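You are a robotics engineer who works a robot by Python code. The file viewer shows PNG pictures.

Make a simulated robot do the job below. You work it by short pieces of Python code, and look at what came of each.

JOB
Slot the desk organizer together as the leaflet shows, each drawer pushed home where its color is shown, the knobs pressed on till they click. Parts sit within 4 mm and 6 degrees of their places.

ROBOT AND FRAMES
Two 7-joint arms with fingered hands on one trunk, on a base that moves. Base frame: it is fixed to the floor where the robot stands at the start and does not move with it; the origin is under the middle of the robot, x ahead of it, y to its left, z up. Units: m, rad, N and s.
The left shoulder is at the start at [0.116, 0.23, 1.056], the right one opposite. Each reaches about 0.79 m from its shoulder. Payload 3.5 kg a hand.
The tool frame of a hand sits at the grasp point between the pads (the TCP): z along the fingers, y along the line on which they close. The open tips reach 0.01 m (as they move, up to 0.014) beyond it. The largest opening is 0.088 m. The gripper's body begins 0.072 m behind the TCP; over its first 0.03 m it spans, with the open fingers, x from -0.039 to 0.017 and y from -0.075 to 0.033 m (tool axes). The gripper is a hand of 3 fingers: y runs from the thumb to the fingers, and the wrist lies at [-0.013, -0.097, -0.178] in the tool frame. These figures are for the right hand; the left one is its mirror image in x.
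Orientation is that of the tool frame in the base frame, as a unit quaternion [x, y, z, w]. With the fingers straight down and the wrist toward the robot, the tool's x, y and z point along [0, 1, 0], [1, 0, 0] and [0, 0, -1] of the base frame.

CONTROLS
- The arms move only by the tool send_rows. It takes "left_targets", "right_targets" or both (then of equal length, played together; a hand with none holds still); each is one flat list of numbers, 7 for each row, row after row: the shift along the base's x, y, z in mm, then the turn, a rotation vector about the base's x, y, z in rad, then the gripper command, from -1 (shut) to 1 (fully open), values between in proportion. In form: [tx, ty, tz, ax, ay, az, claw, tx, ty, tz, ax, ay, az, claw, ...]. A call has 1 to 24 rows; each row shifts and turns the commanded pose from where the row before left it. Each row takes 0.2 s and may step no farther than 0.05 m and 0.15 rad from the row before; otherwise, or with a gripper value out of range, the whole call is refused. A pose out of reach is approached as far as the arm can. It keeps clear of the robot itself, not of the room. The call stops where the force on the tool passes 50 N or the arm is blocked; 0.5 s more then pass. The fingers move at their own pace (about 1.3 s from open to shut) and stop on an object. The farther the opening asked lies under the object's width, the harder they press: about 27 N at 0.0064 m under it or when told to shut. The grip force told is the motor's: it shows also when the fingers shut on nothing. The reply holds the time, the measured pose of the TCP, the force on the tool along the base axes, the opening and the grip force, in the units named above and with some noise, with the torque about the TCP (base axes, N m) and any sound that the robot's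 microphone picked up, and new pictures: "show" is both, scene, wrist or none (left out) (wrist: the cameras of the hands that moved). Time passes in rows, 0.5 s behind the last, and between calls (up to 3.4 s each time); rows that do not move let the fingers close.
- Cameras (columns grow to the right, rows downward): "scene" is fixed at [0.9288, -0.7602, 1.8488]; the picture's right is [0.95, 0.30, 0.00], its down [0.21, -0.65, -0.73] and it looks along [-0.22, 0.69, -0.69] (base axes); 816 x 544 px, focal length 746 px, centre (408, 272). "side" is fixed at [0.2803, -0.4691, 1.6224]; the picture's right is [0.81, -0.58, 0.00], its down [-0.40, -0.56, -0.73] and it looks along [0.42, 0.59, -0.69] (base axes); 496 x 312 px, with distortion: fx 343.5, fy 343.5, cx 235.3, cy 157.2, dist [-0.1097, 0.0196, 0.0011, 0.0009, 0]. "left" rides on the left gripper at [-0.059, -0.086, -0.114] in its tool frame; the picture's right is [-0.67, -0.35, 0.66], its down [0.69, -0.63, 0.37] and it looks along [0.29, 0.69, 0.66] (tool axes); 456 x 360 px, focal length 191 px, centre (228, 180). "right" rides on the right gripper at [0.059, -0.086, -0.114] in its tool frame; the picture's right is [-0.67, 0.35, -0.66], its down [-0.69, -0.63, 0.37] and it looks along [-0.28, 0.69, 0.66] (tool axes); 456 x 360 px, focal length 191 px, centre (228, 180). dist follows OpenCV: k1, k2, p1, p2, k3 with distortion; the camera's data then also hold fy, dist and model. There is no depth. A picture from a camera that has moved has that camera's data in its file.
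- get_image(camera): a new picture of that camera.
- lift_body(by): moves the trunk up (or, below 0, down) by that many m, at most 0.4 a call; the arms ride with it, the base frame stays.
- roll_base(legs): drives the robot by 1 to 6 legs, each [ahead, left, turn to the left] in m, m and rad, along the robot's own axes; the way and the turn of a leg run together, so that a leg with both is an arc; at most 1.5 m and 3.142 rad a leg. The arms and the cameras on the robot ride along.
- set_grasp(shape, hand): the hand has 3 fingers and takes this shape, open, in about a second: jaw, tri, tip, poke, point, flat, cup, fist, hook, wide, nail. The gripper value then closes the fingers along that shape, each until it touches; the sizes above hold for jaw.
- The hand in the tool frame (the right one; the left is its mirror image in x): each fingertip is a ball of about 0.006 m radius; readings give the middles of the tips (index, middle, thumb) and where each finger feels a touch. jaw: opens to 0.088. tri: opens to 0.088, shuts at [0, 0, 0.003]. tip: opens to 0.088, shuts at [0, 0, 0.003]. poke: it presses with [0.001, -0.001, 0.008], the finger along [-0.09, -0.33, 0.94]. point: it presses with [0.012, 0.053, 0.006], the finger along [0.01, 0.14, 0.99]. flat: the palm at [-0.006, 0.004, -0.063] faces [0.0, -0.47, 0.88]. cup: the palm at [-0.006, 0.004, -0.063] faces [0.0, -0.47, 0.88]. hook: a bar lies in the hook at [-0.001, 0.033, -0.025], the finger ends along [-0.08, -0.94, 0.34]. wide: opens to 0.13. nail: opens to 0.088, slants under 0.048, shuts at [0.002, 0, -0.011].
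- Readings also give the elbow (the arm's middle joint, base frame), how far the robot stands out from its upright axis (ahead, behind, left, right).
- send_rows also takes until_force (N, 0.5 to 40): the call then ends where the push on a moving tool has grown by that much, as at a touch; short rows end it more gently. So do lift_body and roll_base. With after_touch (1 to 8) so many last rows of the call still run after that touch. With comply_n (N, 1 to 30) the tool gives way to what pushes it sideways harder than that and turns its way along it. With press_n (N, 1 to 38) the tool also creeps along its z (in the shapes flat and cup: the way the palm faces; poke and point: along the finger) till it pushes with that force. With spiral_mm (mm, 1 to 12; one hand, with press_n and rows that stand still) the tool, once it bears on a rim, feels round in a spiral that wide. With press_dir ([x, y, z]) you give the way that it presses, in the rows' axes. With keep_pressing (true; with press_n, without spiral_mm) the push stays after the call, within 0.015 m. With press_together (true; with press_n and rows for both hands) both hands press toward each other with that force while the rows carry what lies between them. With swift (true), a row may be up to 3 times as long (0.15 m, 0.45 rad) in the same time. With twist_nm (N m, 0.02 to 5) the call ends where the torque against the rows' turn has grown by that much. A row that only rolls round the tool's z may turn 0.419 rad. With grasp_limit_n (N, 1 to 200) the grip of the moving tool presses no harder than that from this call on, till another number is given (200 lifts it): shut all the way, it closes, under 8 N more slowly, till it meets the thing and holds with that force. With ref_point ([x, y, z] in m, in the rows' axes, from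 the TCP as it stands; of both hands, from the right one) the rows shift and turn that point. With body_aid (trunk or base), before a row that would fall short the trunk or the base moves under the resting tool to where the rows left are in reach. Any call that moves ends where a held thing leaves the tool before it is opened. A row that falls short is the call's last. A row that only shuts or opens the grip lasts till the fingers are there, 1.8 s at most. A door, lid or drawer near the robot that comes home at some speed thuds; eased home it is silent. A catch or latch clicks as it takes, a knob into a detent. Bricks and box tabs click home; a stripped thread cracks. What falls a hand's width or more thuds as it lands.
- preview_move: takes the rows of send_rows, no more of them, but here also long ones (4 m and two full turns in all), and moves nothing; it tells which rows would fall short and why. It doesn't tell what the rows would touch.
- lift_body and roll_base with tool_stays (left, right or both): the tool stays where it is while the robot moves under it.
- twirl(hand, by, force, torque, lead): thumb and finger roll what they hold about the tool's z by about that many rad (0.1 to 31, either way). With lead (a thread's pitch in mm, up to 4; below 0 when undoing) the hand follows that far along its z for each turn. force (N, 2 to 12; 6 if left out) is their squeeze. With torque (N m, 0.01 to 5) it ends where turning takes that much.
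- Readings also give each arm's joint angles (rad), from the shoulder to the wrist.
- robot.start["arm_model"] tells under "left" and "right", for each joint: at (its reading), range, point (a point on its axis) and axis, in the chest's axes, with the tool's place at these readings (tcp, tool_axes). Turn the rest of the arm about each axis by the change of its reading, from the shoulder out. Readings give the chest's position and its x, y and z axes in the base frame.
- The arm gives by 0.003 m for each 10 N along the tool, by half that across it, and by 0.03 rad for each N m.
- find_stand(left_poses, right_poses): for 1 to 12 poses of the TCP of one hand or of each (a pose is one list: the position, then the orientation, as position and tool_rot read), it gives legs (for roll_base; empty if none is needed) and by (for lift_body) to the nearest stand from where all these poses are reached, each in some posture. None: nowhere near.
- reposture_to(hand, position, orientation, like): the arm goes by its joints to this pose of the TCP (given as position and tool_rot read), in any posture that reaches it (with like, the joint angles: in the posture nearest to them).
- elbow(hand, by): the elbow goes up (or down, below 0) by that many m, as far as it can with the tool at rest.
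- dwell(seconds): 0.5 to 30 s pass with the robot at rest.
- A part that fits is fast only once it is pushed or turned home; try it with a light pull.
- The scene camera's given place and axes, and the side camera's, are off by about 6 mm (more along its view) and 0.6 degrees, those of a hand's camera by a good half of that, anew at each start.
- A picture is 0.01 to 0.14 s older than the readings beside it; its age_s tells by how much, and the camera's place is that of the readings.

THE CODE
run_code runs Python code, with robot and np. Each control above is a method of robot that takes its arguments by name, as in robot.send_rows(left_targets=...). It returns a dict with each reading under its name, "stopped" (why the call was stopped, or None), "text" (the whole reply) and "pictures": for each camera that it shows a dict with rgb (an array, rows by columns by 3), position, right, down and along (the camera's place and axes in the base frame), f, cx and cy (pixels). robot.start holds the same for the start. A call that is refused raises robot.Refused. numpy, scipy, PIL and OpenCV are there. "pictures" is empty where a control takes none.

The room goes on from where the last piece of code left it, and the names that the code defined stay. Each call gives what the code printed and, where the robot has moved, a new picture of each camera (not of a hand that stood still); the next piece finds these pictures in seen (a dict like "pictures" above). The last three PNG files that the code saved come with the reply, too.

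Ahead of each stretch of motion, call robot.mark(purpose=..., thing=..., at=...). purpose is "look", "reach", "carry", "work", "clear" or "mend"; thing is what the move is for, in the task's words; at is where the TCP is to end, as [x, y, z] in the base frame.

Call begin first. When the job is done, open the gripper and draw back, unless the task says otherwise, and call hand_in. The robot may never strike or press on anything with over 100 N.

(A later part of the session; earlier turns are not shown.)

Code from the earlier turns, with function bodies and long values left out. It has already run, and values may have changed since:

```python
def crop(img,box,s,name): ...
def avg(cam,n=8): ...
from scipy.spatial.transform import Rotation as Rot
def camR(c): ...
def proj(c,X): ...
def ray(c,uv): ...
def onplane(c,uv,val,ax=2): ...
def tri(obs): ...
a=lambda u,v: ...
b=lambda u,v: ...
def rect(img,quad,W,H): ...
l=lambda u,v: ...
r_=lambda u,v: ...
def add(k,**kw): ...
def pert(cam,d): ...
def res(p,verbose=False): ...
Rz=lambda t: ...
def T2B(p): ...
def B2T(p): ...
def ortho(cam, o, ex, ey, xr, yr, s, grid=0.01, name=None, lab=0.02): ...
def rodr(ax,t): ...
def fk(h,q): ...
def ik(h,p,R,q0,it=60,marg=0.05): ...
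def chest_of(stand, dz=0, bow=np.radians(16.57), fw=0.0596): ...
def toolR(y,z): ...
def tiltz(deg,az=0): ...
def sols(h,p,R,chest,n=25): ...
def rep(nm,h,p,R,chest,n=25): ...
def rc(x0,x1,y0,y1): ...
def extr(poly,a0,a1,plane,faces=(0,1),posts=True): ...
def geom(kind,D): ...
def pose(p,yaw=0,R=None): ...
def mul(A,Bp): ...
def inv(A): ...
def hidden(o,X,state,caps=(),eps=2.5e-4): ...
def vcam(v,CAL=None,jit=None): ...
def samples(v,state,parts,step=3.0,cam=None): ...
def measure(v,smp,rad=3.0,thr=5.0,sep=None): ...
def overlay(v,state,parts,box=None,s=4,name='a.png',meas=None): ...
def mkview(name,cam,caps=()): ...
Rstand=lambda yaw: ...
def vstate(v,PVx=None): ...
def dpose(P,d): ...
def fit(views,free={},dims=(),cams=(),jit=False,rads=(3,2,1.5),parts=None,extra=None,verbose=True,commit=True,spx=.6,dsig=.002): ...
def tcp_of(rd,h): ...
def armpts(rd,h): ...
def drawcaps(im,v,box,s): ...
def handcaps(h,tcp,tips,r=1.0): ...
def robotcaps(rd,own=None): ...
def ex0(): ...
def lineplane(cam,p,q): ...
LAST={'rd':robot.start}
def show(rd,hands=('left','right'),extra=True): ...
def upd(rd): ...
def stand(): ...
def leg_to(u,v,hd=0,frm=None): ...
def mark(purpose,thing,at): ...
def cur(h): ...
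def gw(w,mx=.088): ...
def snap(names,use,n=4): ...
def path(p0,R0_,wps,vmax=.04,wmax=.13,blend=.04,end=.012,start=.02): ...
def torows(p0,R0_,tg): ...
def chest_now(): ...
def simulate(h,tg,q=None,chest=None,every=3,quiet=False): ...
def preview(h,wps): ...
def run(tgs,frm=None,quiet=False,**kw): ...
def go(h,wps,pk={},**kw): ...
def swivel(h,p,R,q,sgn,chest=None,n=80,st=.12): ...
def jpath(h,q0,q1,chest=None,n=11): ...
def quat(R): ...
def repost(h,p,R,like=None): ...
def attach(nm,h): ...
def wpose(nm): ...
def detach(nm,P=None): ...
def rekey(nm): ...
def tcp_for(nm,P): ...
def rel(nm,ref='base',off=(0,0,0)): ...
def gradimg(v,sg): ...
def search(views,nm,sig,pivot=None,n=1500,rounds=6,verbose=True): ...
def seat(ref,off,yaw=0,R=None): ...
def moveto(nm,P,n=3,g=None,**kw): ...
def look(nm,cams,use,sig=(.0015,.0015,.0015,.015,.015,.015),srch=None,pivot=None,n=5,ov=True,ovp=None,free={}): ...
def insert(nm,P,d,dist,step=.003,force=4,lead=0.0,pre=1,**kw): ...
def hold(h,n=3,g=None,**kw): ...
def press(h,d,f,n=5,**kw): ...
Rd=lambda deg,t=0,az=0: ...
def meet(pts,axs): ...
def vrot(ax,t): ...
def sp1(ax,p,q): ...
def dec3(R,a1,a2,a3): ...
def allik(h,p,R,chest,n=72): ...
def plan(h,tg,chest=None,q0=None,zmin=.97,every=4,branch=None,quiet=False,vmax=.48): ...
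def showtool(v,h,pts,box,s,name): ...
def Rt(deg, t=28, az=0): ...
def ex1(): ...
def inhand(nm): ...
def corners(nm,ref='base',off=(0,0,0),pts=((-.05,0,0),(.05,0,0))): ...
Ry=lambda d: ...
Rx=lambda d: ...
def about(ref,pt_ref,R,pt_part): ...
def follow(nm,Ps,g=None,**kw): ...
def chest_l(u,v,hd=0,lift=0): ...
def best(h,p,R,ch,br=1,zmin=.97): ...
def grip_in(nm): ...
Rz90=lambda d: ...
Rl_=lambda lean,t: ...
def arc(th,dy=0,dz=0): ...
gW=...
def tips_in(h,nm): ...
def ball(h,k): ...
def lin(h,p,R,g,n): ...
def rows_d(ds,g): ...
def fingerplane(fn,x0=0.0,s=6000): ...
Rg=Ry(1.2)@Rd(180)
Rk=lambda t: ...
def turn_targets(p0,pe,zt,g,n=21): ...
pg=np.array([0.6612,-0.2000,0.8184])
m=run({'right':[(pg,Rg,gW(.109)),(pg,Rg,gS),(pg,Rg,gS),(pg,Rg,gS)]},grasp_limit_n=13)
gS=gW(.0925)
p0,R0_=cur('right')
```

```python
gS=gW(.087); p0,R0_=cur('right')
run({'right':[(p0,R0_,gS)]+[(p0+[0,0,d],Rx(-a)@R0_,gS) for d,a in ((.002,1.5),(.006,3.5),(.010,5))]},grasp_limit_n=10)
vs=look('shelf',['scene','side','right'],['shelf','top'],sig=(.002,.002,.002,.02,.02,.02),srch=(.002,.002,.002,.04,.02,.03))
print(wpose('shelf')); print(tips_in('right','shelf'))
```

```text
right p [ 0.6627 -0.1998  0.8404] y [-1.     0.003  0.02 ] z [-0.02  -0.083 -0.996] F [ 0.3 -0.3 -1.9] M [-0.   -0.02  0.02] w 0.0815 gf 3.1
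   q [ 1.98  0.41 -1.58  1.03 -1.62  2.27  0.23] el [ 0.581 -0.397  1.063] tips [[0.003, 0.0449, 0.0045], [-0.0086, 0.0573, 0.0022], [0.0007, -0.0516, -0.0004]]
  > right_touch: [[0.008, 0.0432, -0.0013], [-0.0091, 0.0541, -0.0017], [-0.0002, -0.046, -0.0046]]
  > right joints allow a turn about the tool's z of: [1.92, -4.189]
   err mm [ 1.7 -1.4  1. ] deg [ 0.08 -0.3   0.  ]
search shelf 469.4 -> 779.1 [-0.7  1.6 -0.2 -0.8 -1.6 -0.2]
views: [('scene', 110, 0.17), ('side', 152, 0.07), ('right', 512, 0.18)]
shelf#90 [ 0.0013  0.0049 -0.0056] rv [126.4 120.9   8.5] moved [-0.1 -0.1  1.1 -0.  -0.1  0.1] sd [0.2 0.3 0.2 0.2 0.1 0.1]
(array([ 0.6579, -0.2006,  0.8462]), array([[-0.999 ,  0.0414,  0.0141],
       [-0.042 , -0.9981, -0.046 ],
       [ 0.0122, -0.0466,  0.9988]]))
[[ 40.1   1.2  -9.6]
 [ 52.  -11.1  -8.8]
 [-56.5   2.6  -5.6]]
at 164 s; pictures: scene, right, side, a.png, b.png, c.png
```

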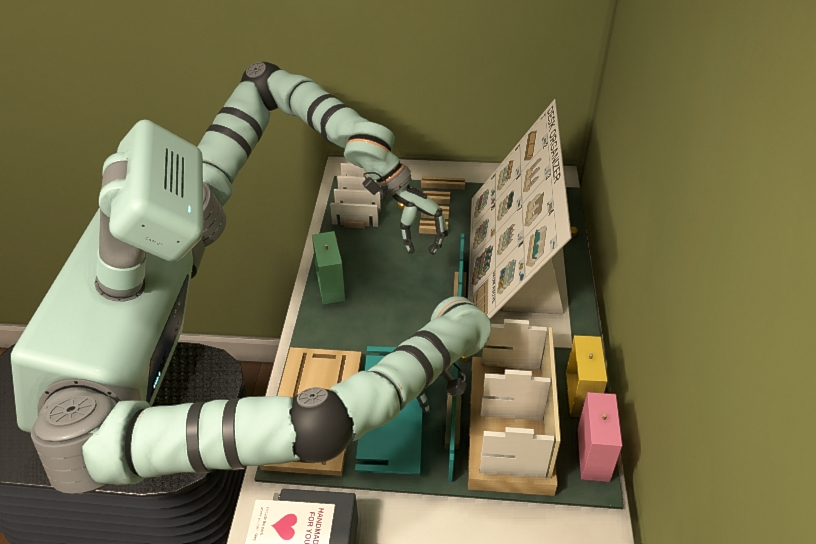

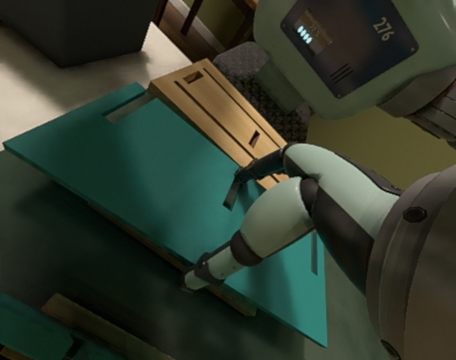

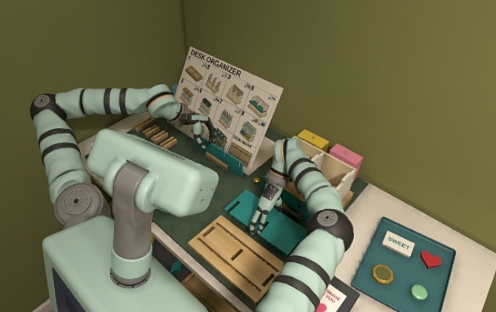

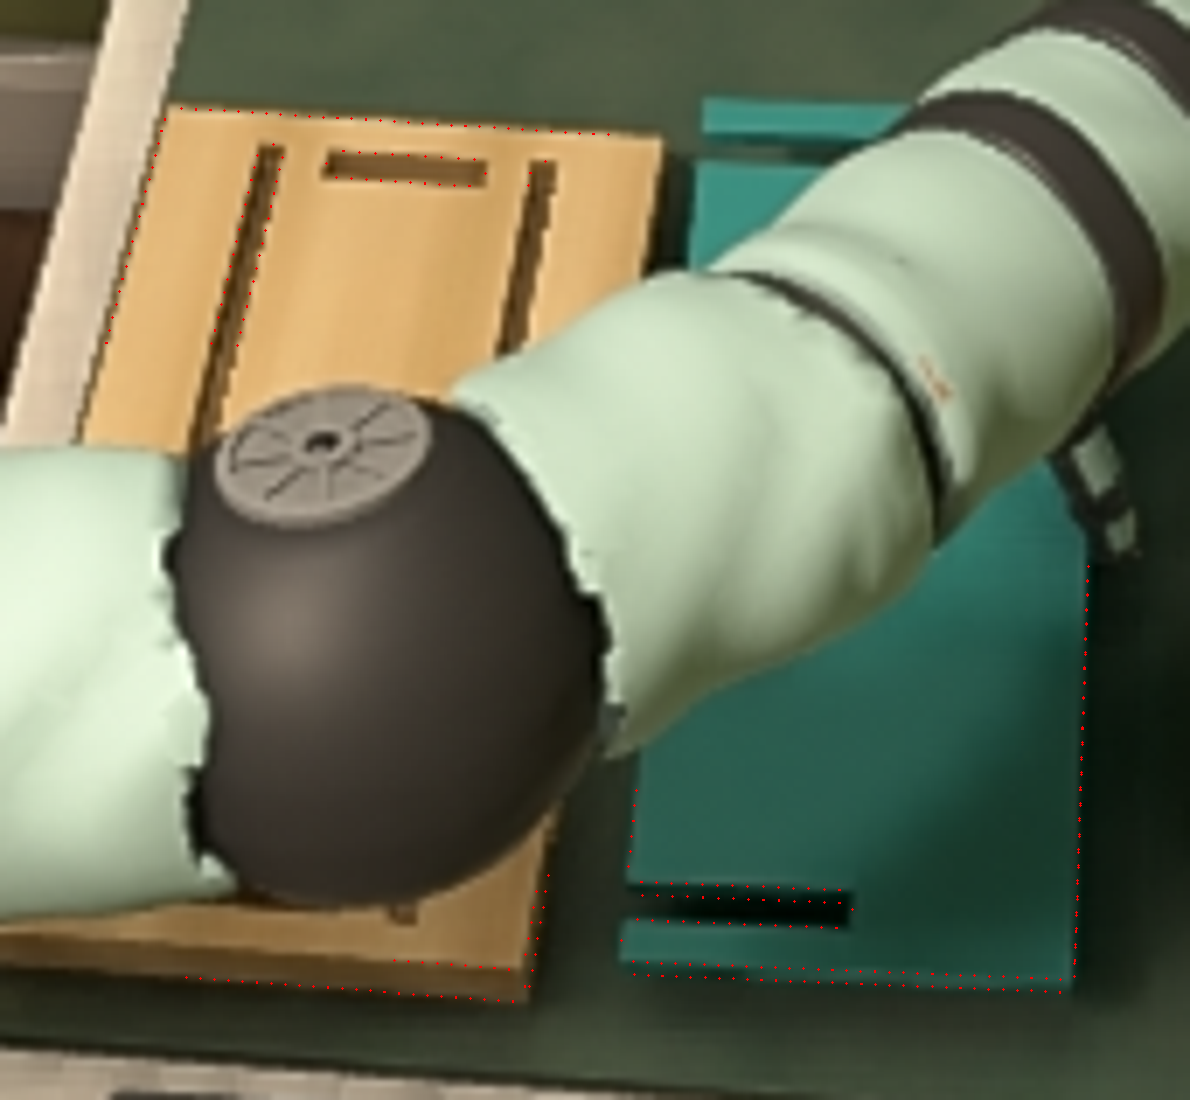

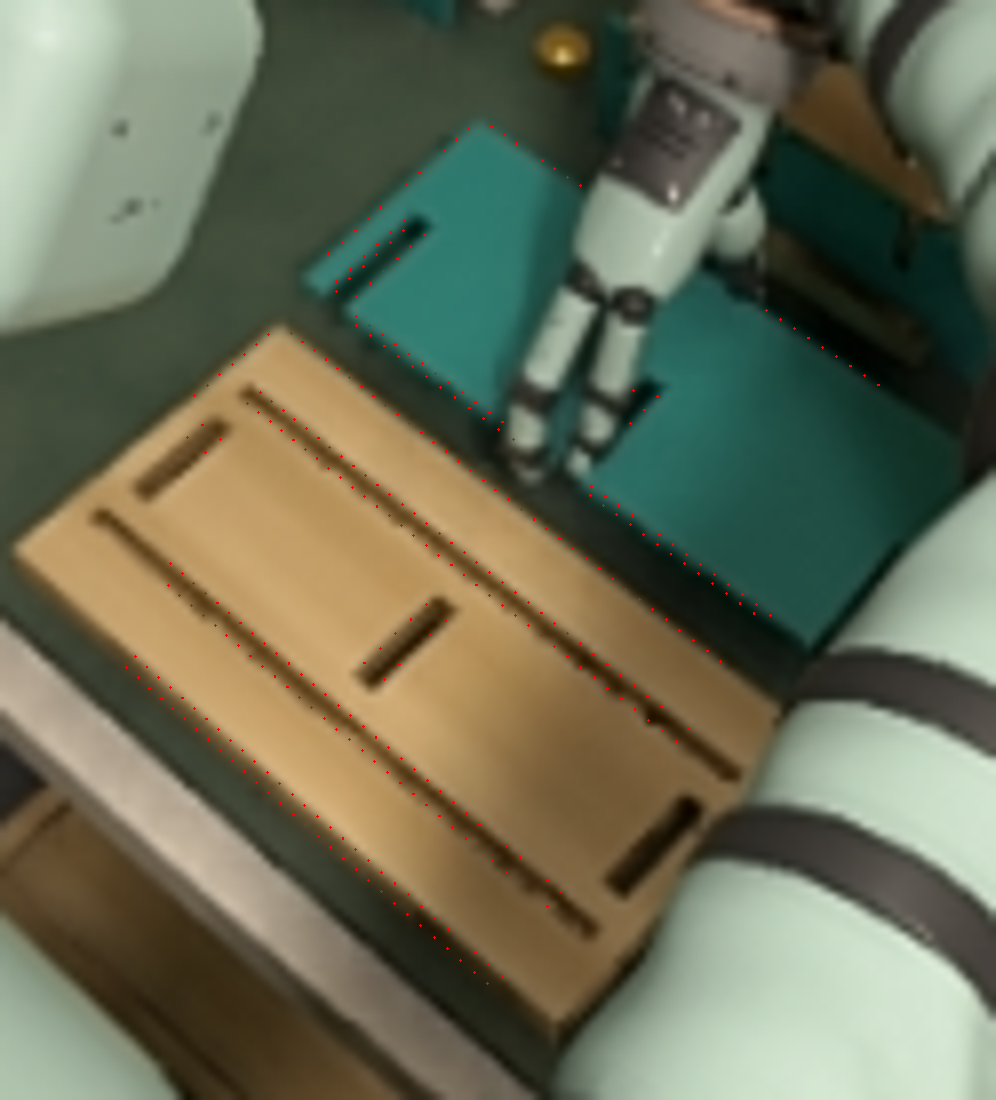

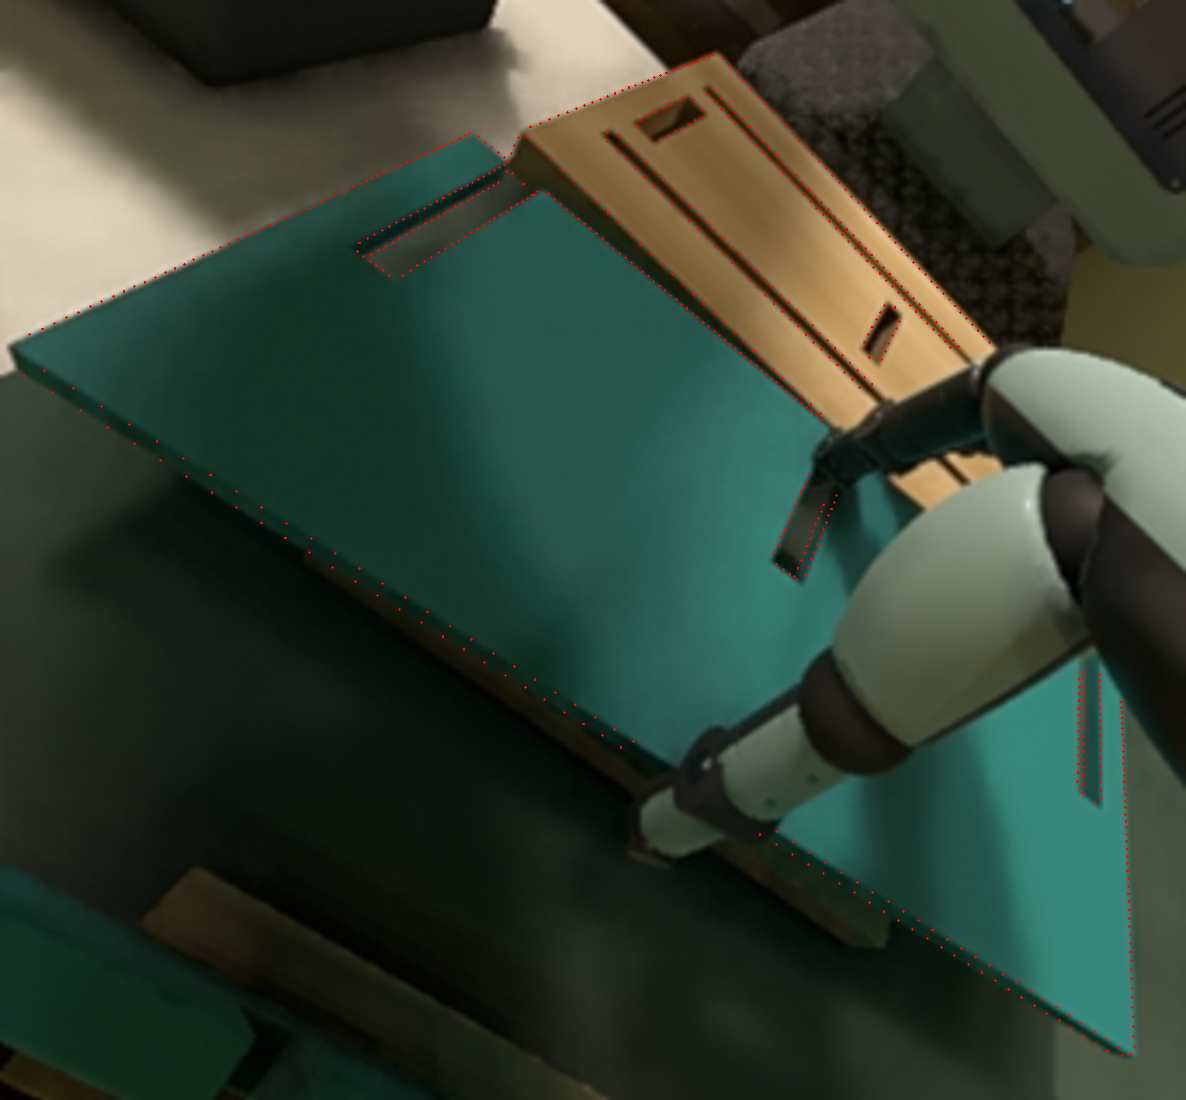

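```python
gS=gW(.081)
P0=wpose('shelf'); y0=np.radians(182.4); Rlev=Rz(-y0)@P0[1]; rvl=Rot.from_matrix(Rlev).as_rotvec(); print(np.degrees(rvl))
s=np.r_[.1,.3,.7,np.ones(19),.7,.3]; fr=np.cumsum(s)/s.sum(); tot=2*np.pi-y0; print(tot/s.sum())
Ps=[]
for k,f in enumerate(fr):
    tt=f*tot; yw=y0+tt; ext=.05*abs(np.cos(yw))+.12*abs(np.sin(yw))
    u=min(0.657+.008*f,0.741-.13*min(1,abs(np.sin(yw))/np.sin(np.radians(50)))**.7,0.741-ext)
    z=min(.868,P0[0][2]+.007*(k+1),0.847+.007*(len(fr)-1-k))
    lv=max(0,1-(k+1)/6)*1.0-min(1,k/20)*0.0
    Ps.append((np.array([u,-0.2006,z]),Rz(yw)@Rot.from_rotvec(rvl*lv).as_matrix()))
tg=[tuple(tcp_for('shelf',P))+(gS,) for P in Ps]
rows=np.array(torows(*cur('right'),tg)).reshape(-1,7); print(np.linalg.norm(rows[:,3:6],axis=1).max(),np.linalg.norm(rows[:,:3],axis=1).max())
simulate('right',tg,every=4)
print(robot.preview_move(right_targets=[float(x) for x in rows.ravel()])['text'])
```

```text
[-2.6684 -0.6976 -0.0085]
0.1469054384617028
0.14714868996534394 13.605389811120181
0 ok [ 0.662 -0.2    0.847] q [ 2.    0.39 -1.61  1.   -1.62  2.31  0.18] el [ 0.58 -0.39  1.07] wr [ 0.76 -0.17  1.02]
4 ok [ 0.644 -0.198  0.862] q [ 2.15  0.34 -1.74  1.11 -1.71  2.4  -0.2 ] el [ 0.57 -0.36  1.1 ] wr [ 0.72 -0.12  1.04]
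8 ok [ 0.613 -0.196  0.862] q [ 2.26  0.33 -1.78  1.42 -1.82  2.3  -0.45] el [ 0.56 -0.35  1.14] wr [ 0.63 -0.09  1.04]
12 ok [ 0.61  -0.196  0.862] q [ 2.35  0.37 -1.8   1.68 -1.95  2.12 -0.7 ] el [ 0.55 -0.36  1.16] wr [ 0.57 -0.1   1.04]
16 ok [ 0.608 -0.197  0.862] q [ 2.4   0.47 -1.81  1.97 -2.13  1.89 -0.89] el [ 0.54 -0.38  1.19] wr [ 0.52 -0.14  1.04]
20 ok [ 0.654 -0.199  0.862] q [ 2.36  0.67 -1.87  2.07 -2.33  1.51 -1.23] el [ 0.55 -0.45  1.19] wr [ 0.55 -0.2   1.04]
23 ok [ 0.66  -0.201  0.841] q [ 2.29  0.75 -1.9   2.11 -2.45  1.29 -1.36] el [ 0.55 -0.48  1.17] wr [ 0.56 -0.23  1.02]
every row is in reach
right fingertips at the last pose, as now bent (base frame): [[0.729, -0.049, 0.838], [0.743, -0.06, 0.838], [0.634, -0.069, 0.841]]
at 164 s; pictures: scene, side
```

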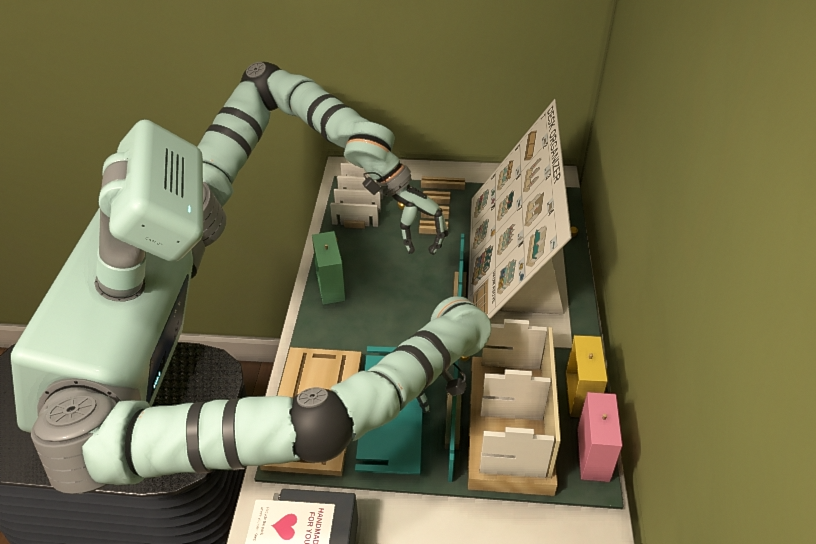

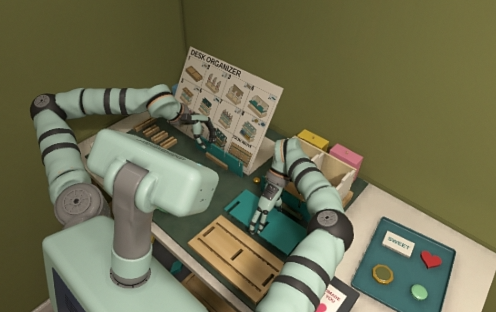

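```python
mark('carry','shelf',(0.66,-0.201,0.821))
run({'right':tg},grasp_limit_n=8)
vs=look('shelf',['scene','side','right'],['shelf','top','longB'],sig=(.002,.002,.002,.02,.02,.02),srch=(.002,.002,.002,.04,.05,.03))
print(wpose('shelf')); print(tips_in('right','shelf'))
```

```text
STOPPED: stopped in row 4 (right hand): the held thing left the tool; the commanded pose is now the measured one
right p [ 0.6613 -0.1994  0.8539] y [-0.997 -0.075  0.013] z [-0.005 -0.103 -0.995] F [ 0.4 -0.6  0.1] M [ 0.03 -0.04 -0.01] w 0.0792 gf 8.2
   q [ 2.04  0.39 -1.63  1.03 -1.63  2.33  0.13] el [ 0.581 -0.389  1.076] tips [[0.0047, 0.0356, 0.006], [-0.0086, 0.0428, 0.0037], [-0.0006, -0.0344, 0.0045]]
  > right_touch: [[0.0048, 0.0347, 0.0008], [-0.0085, 0.0383, 0.0011], -]
  > right joints allow a turn about the tool's z of: [2.269, -4.189]
  > stopped in row 4 (right hand): the held thing left the tool; the commanded pose is now the measured one
   err mm [ 1.2  1.5 12.7] deg [  -0.68    2.31 -173.14]
search shelf 203.1 -> 325.1 [-0.5  1.4 -1.1  9.9 -7.4  2.5]
views: [('scene', 150, 0.17), ('side', 131, 0.08), ('right', 373, 0.16)]
shelf#91 [ 0.001   0.0067 -0.0073] rv [125.7 123.5  29.2] moved [ 0.2  0.4 -0.6  1.7  0.3 -0.1] sd [0.3 0.2 0.3 0.3 0.2 0.1]
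(array([ 0.6548, -0.2002,  0.8614]), array([[-0.9759,  0.1153, -0.1854],
       [-0.0852, -0.983 , -0.1628],
       [-0.2011, -0.1431,  0.9691]]))
[[ 31.1   5.6  -5.6]
 [ 37.7  -8.2  -5.2]
 [-37.6   3.1 -20.2]]
at 166 s; pictures: scene, right, side, a.png, b.png, c.png
```

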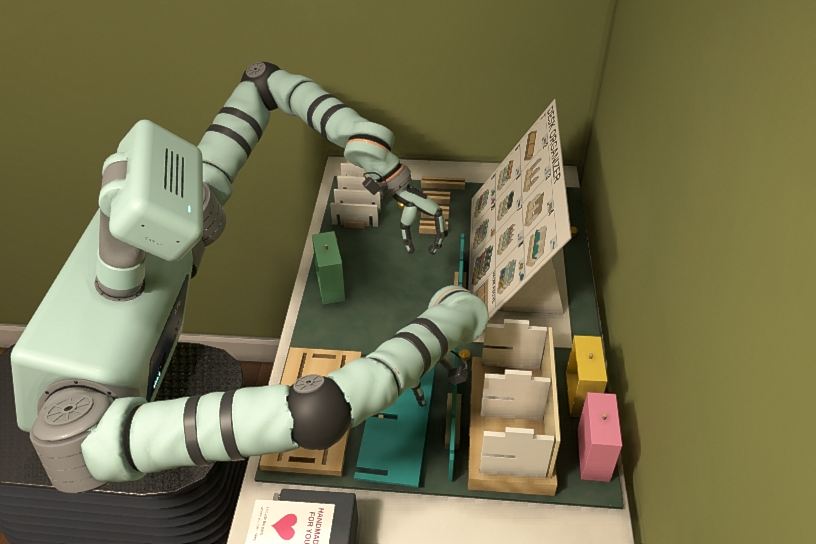

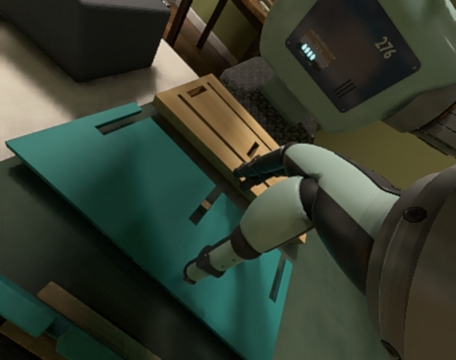

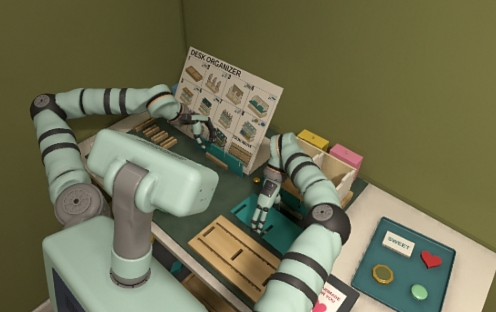

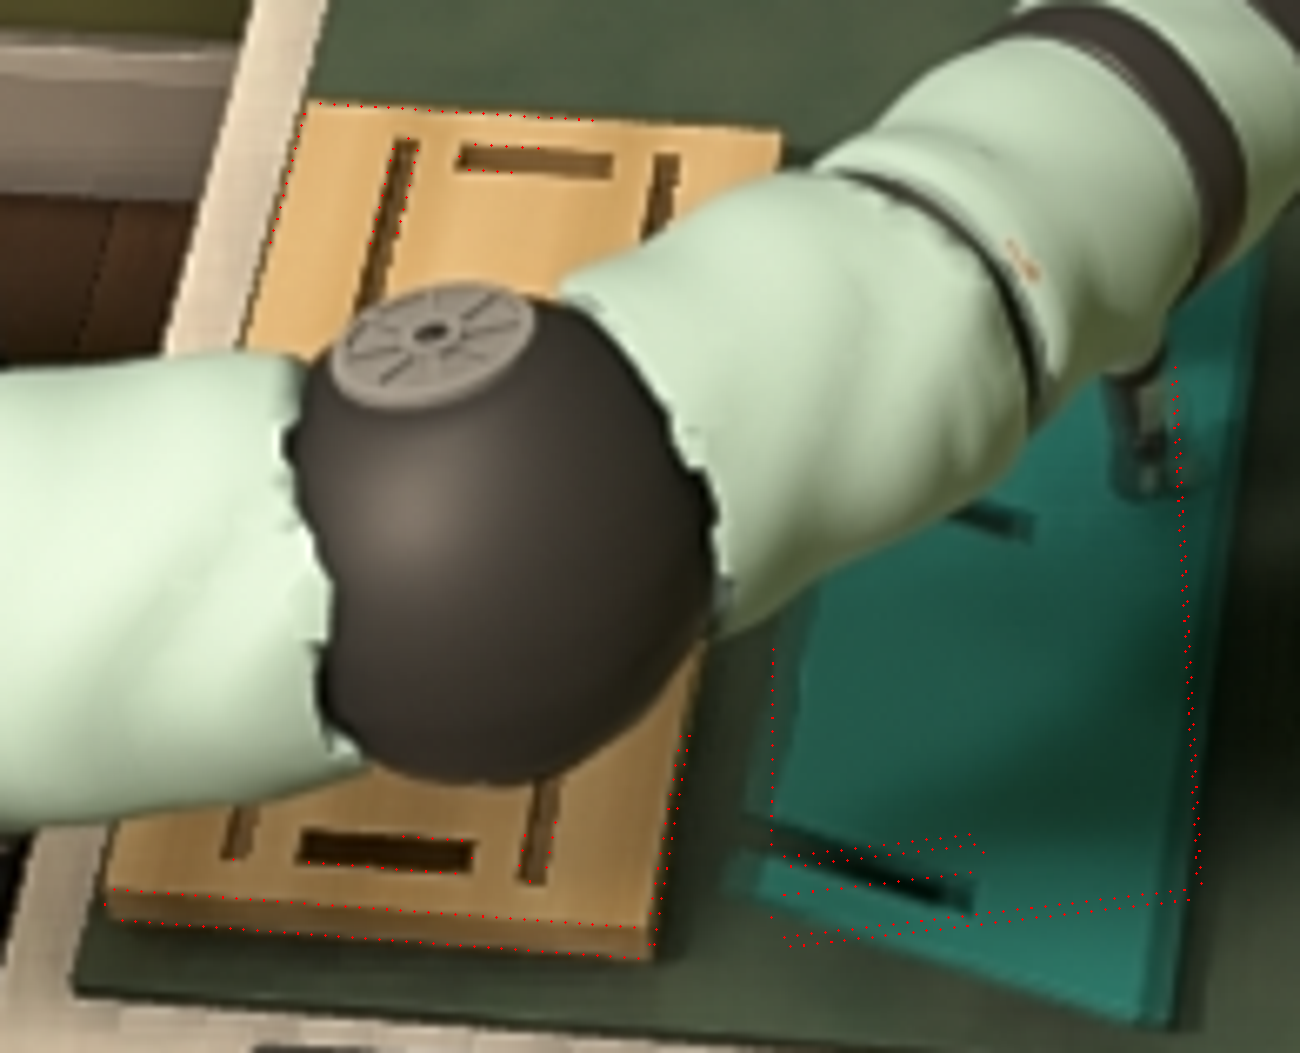

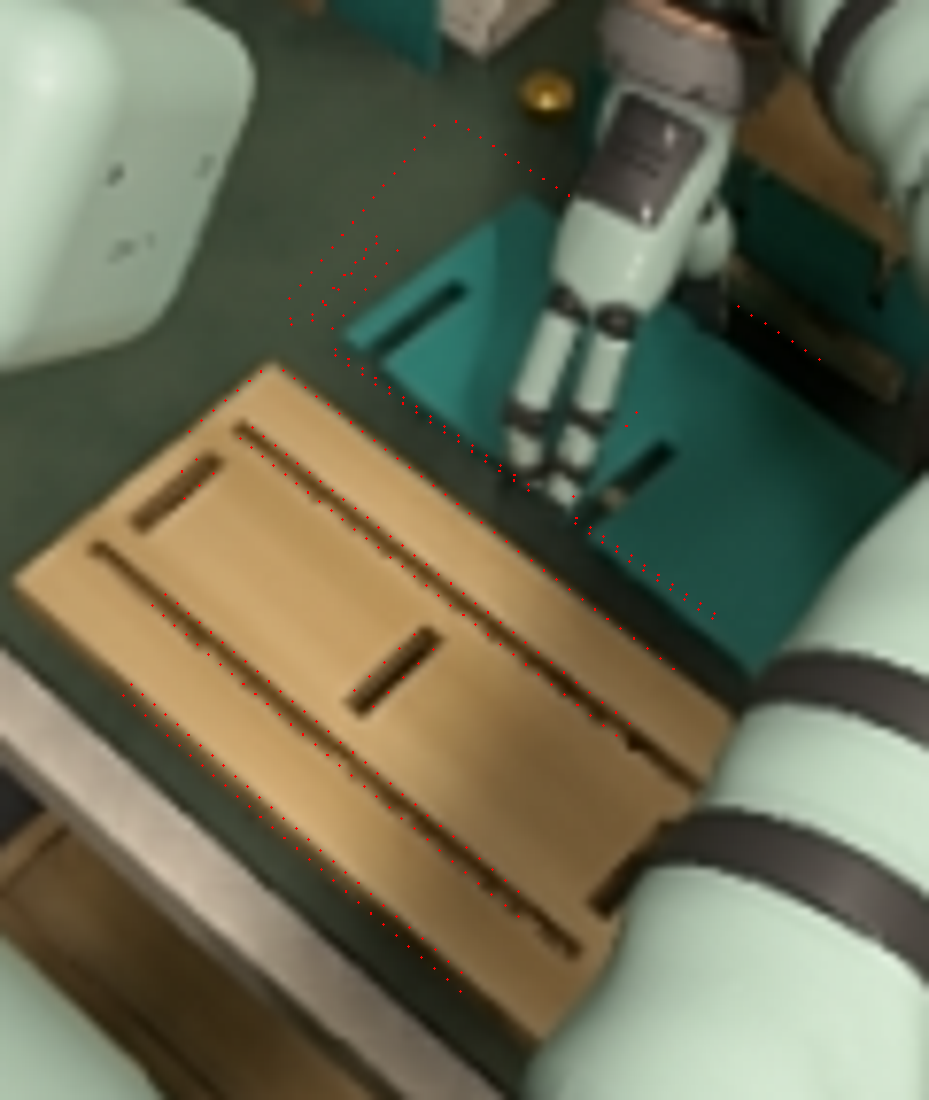

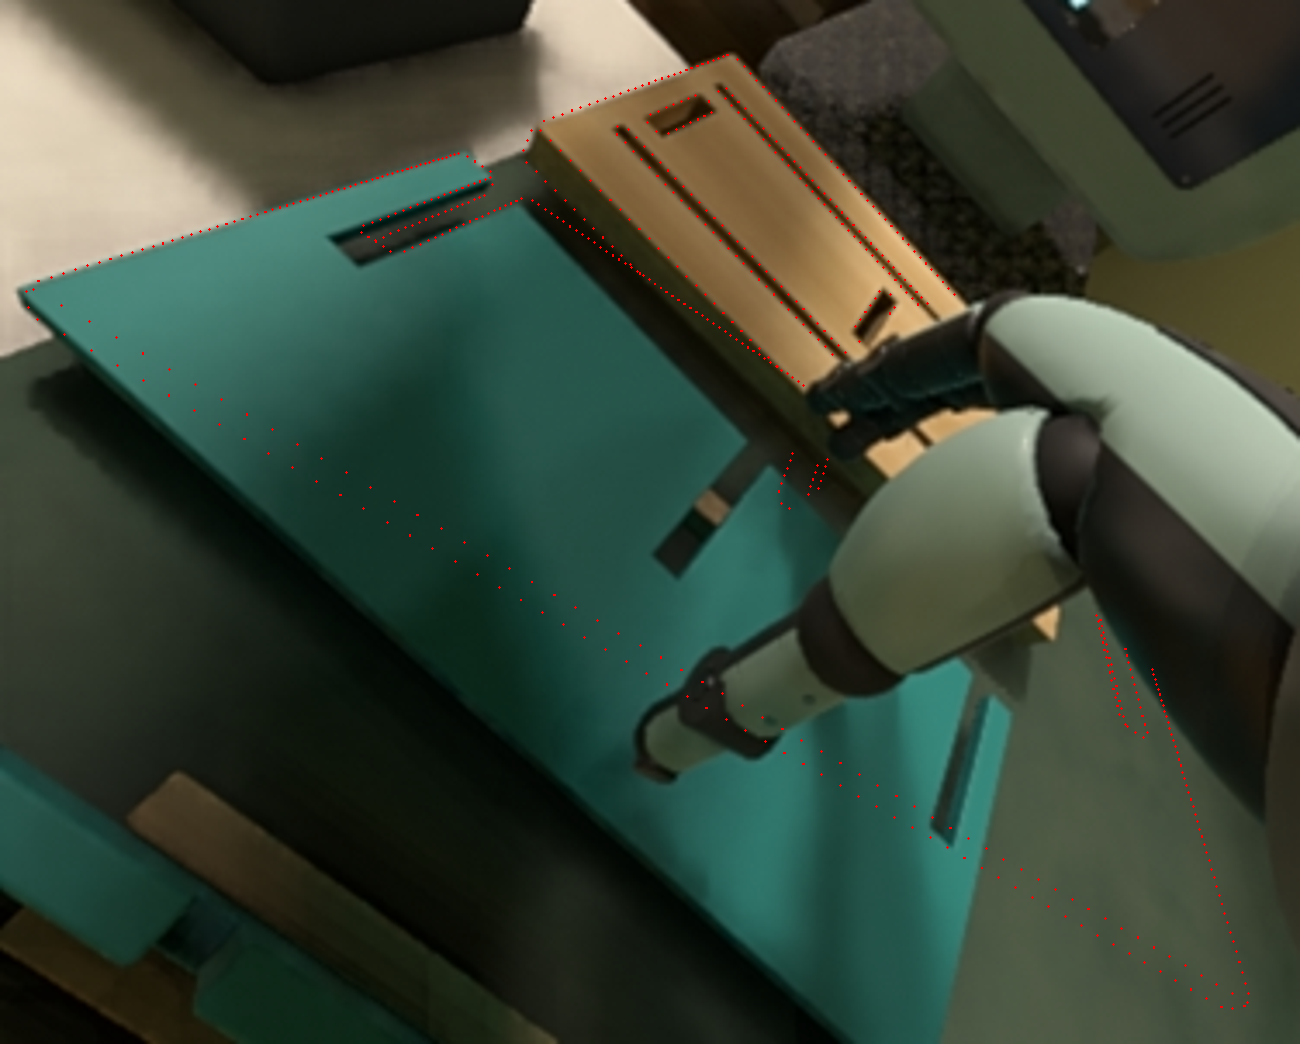

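```python
detach('shelf',(np.array([0.672,-0.208,0.8268]),Rz(np.radians(180))))
vs=look('shelf',['scene','side','right'],['shelf','top','longB'],sig=(.002,.002,.001,.01,.01,.02),srch=(.006,.008,0,0,0,.03))
print(wpose('shelf')); show(upd(robot.get_image(camera='scene')) if False else LAST['rd'],['right'])
```

```text
search shelf 578.9 -> 952.6 [-4.9 -0.5  0.   0.   0.  -2.9]
views: [('scene', 176, 0.17), ('side', 142, 0.07), ('right', 622, 0.13)]
shelf#93 [ 0.6667 -0.2097  0.8265] rv [  0.3  -0.1 177.1] moved [-0.4 -1.2 -0.3  0.   0.2  0.1] sd [0.1 0.2 0.2 0.1 0.2 0.1]
(array([ 0.6667, -0.2097,  0.8265]), array([[-0.9987, -0.0505,  0.0032],
       [ 0.0505, -0.9987, -0.0008],
       [ 0.0032, -0.0006,  1.    ]]))
STOPPED: stopped in row 4 (right hand): the held thing left the tool; the commanded pose is now the measured one
right p [ 0.6613 -0.1994  0.8539] y [-0.997 -0.075  0.013] z [-0.005 -0.103 -0.995] F [ 0.4 -0.6  0.1] M [ 0.03 -0.04 -0.01] w 0.0792 gf 8.2
   q [ 2.04  0.39 -1.63  1.03 -1.63  2.33  0.13] el [ 0.581 -0.389  1.076] tips [[0.0047, 0.0356, 0.006], [-0.0086, 0.0428, 0.0037], [-0.0006, -0.0344, 0.0045]]
  > right_touch: [[0.0048, 0.0347, 0.0008], [-0.0085, 0.0383, 0.0011], -]
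  > right joints allow a turn about the tool's z of: [2.269, -4.189]
  > stopped in row 4 (right hand): the held thing left the tool; the commanded pose is now the measured one
at 166 s; pictures: a.png, b.png, c.png
```

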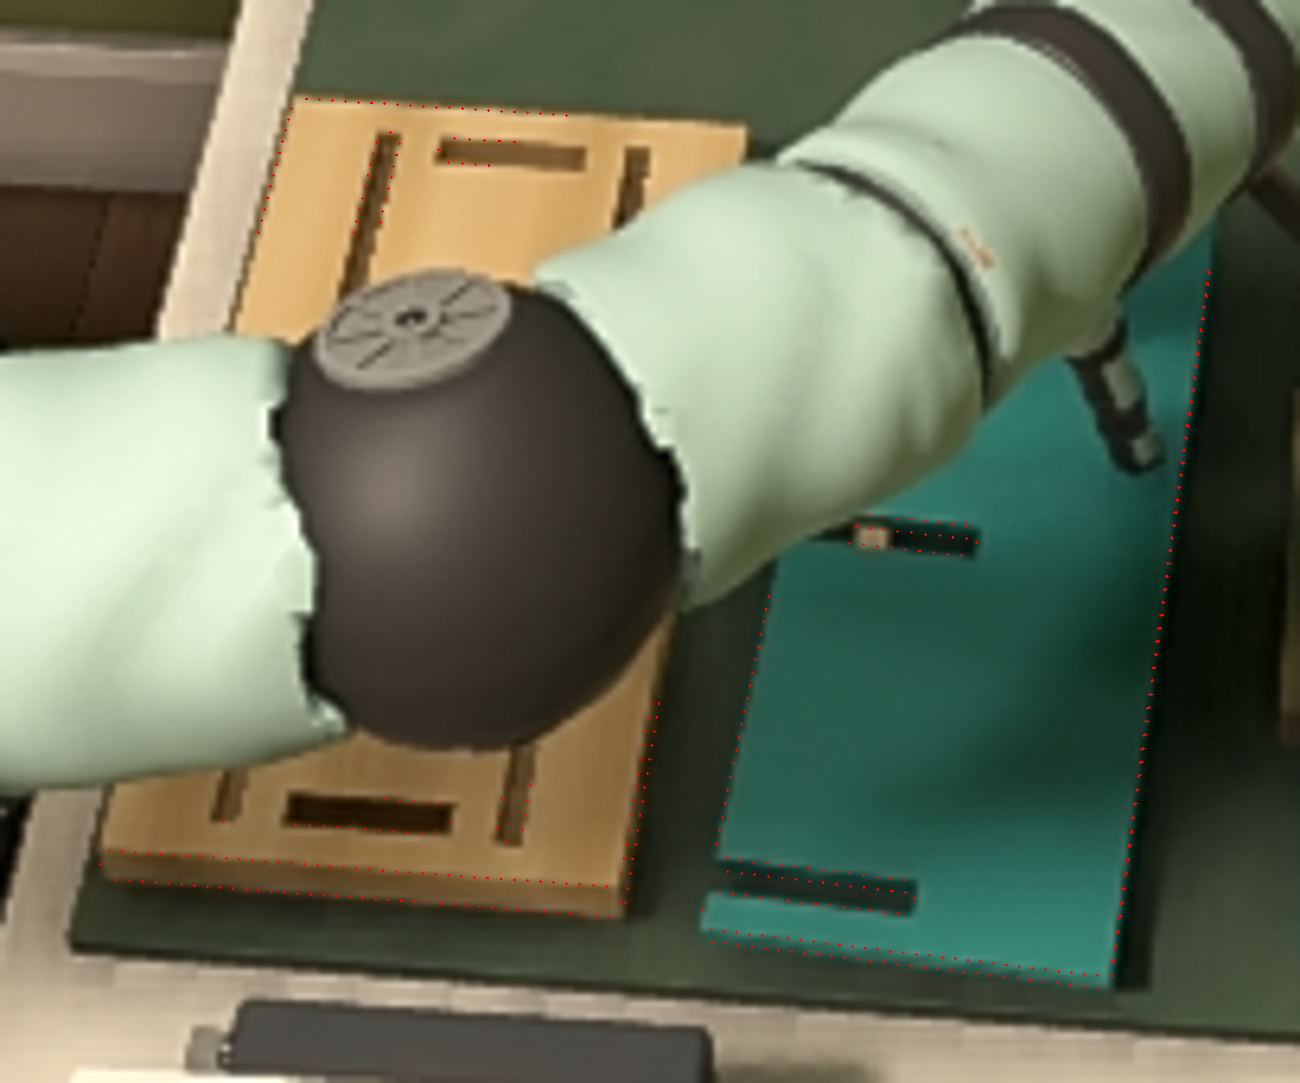

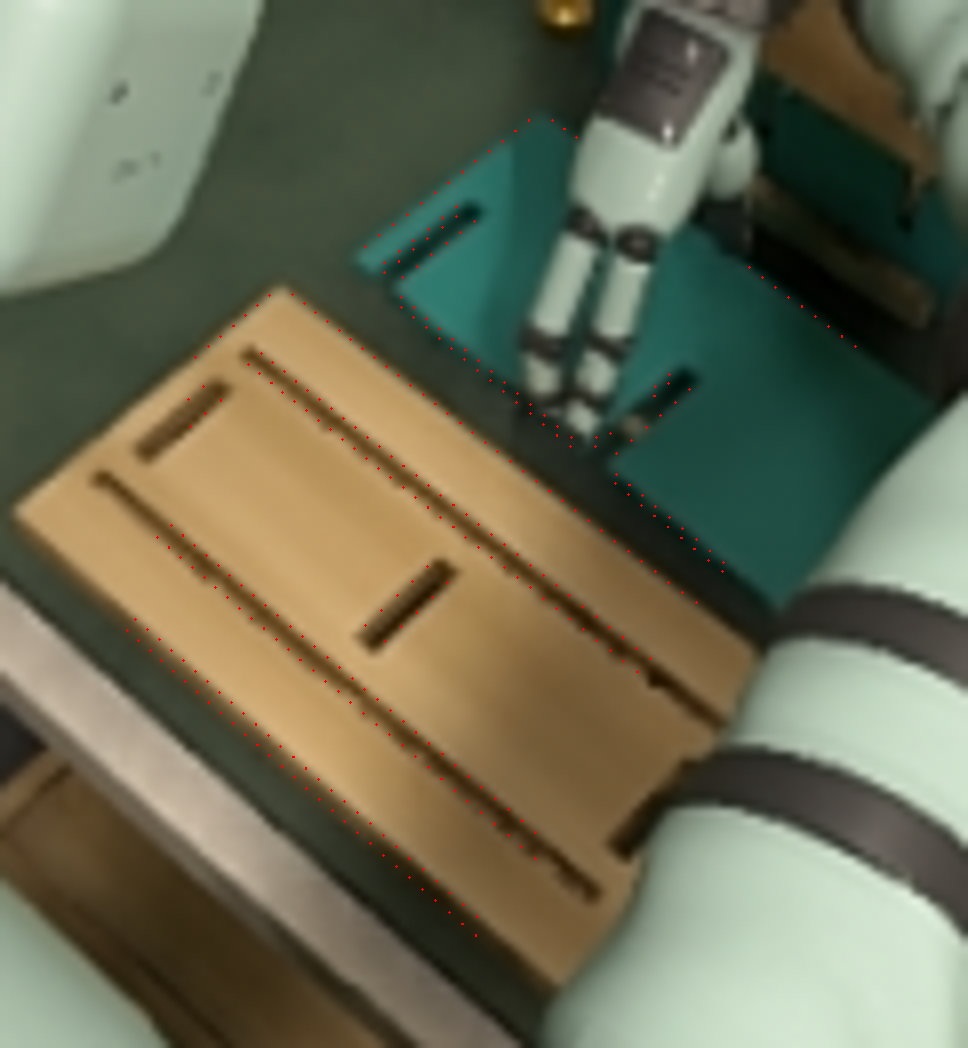

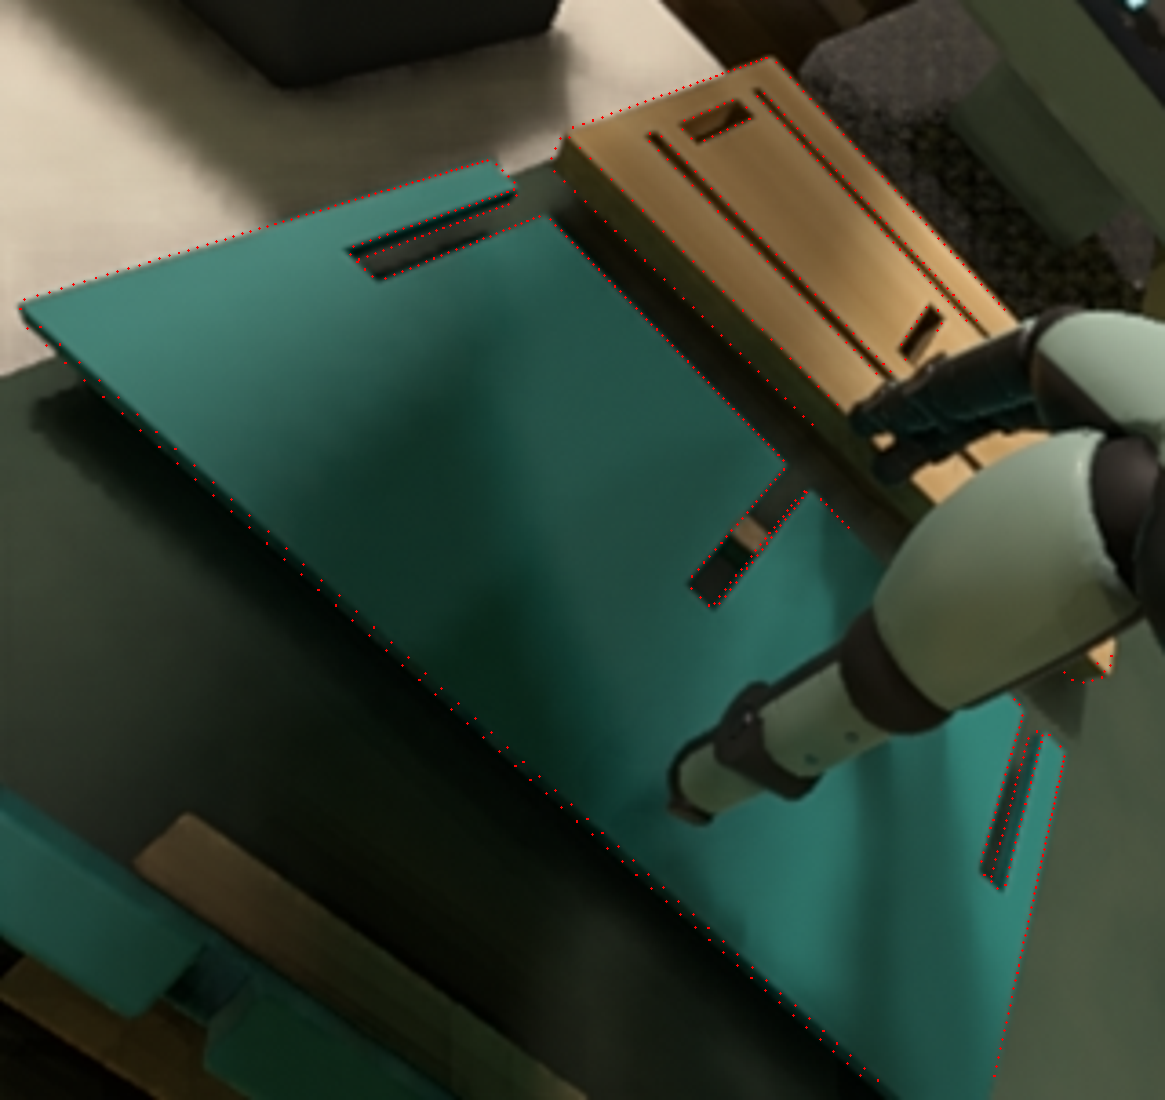

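```python
Ps=wpose('shelf'); gO=gW(.110)
Rg0=Rz(np.radians(-2.9))@Ry(-1.2)@Rd(0); print(Rg0.round(3))
pg=np.r_[Ps[0][:2],0.8186]+Rg0[:,1]*0.0008
p0,R0_=cur('right'); pa=np.array([pg[0],pg[1],0.862]); Ra=Rd(186)
tg=[((p0+pa)/2,Rot.from_rotvec(Rot.from_matrix(Ra@R0_.T).as_rotvec()*.5).as_matrix()@R0_,gO),(pa,Ra,gO)]
s=np.r_[.5,np.ones(7),.5]; 
for f in np.cumsum(s)/s.sum(): tg.append((pa,Rd(186+f*167),gO))
tg+=[(pg+[0,0,.033],Rg0,gO),(pg+[0,0,.023],Rg0,gO),(pg+[0,0,.018],Rg0,gO)]
simulate('right',tg,every=3)
mark('mend','shelf',pg)
run({'right':tg})
vs=look('shelf',['scene','side','right'],['shelf','top','longB'],sig=(.001,.001,0,0,0,.01))
print(wpose('shelf')); print(tips_in('right','shelf'))
```

```text
[[ 0.051  0.999  0.021]
 [ 0.999 -0.051 -0.001]
 [ 0.     0.021 -1.   ]]
0 ok [ 0.664 -0.205  0.858] q [ 2.03  0.43 -1.61  1.04 -1.63  2.31  0.09] el [ 0.58 -0.4   1.08] wr [ 0.76 -0.17  1.03]
3 ok [ 0.667 -0.21   0.862] q [ 2.16  0.36 -1.8   1.07 -1.75  2.42 -0.53] el [ 0.57 -0.37  1.11] wr [ 0.74 -0.14  1.04]
6 ok [ 0.667 -0.21   0.862] q [ 2.33  0.39 -1.87  1.49 -1.98  2.11 -1.07] el [ 0.56 -0.37  1.16] wr [ 0.64 -0.12  1.04]
9 ok [ 0.667 -0.21   0.862] q [ 2.35  0.66 -1.86  1.98 -2.28  1.57 -1.44] el [ 0.55 -0.44  1.18] wr [ 0.57 -0.19  1.04]
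12 ok [ 0.667 -0.21   0.842] q [ 2.3   0.71 -1.89  2.06 -2.42  1.41 -1.5 ] el [ 0.56 -0.46  1.17] wr [ 0.57 -0.22  1.02]
13 ok [ 0.667 -0.21   0.837] q [ 2.29  0.7  -1.9   2.06 -2.43  1.41 -1.49] el [ 0.56 -0.46  1.17] wr [ 0.57 -0.22  1.01]
right p [ 0.6674 -0.2082  0.8369] y [ 0.998 -0.053  0.016] z [ 0.016 -0.008 -1.   ] F [0.6 0.6 0.7] M [-0.03 -0.01 -0.01] w 0.1049 gf 0.0
   q [ 2.33  0.7  -1.91  2.06 -2.4   1.4  -1.49] el [ 0.553 -0.457  1.172] tips [[0.0059, 0.0596, -0.0032], [-0.0085, 0.0613, -0.0032], [-0.0002, -0.0602, -0.0046]]
  > right joints allow a turn about the tool's z of: [5.411, -1.047]
   err mm [-0.1  1.5  0.3] deg [-0.38  0.28 -0.14]
views: [('scene', 215, 0.16), ('side', 147, 0.07), ('right', 498, 0.31)]
shelf#94 [ 0.6661 -0.2099  0.8265] rv [  0.3  -0.1 177.2] moved [-0.6 -0.3  0.   0.   0.   0.1] sd [0.2 0.2 0.  0.  0.  0.1]
(array([ 0.6661, -0.2099,  0.8265]), array([[-0.9988, -0.0492,  0.0032],
       [ 0.0492, -0.9988, -0.0008],
       [ 0.0032, -0.0006,  1.    ]]))
[[-60.7  -7.5  14.7]
 [-62.4   6.9  14.8]
 [ 59.1  -1.8  13.8]]
at 170 s; pictures: scene, right, side, a.png, b.png, c.png
```

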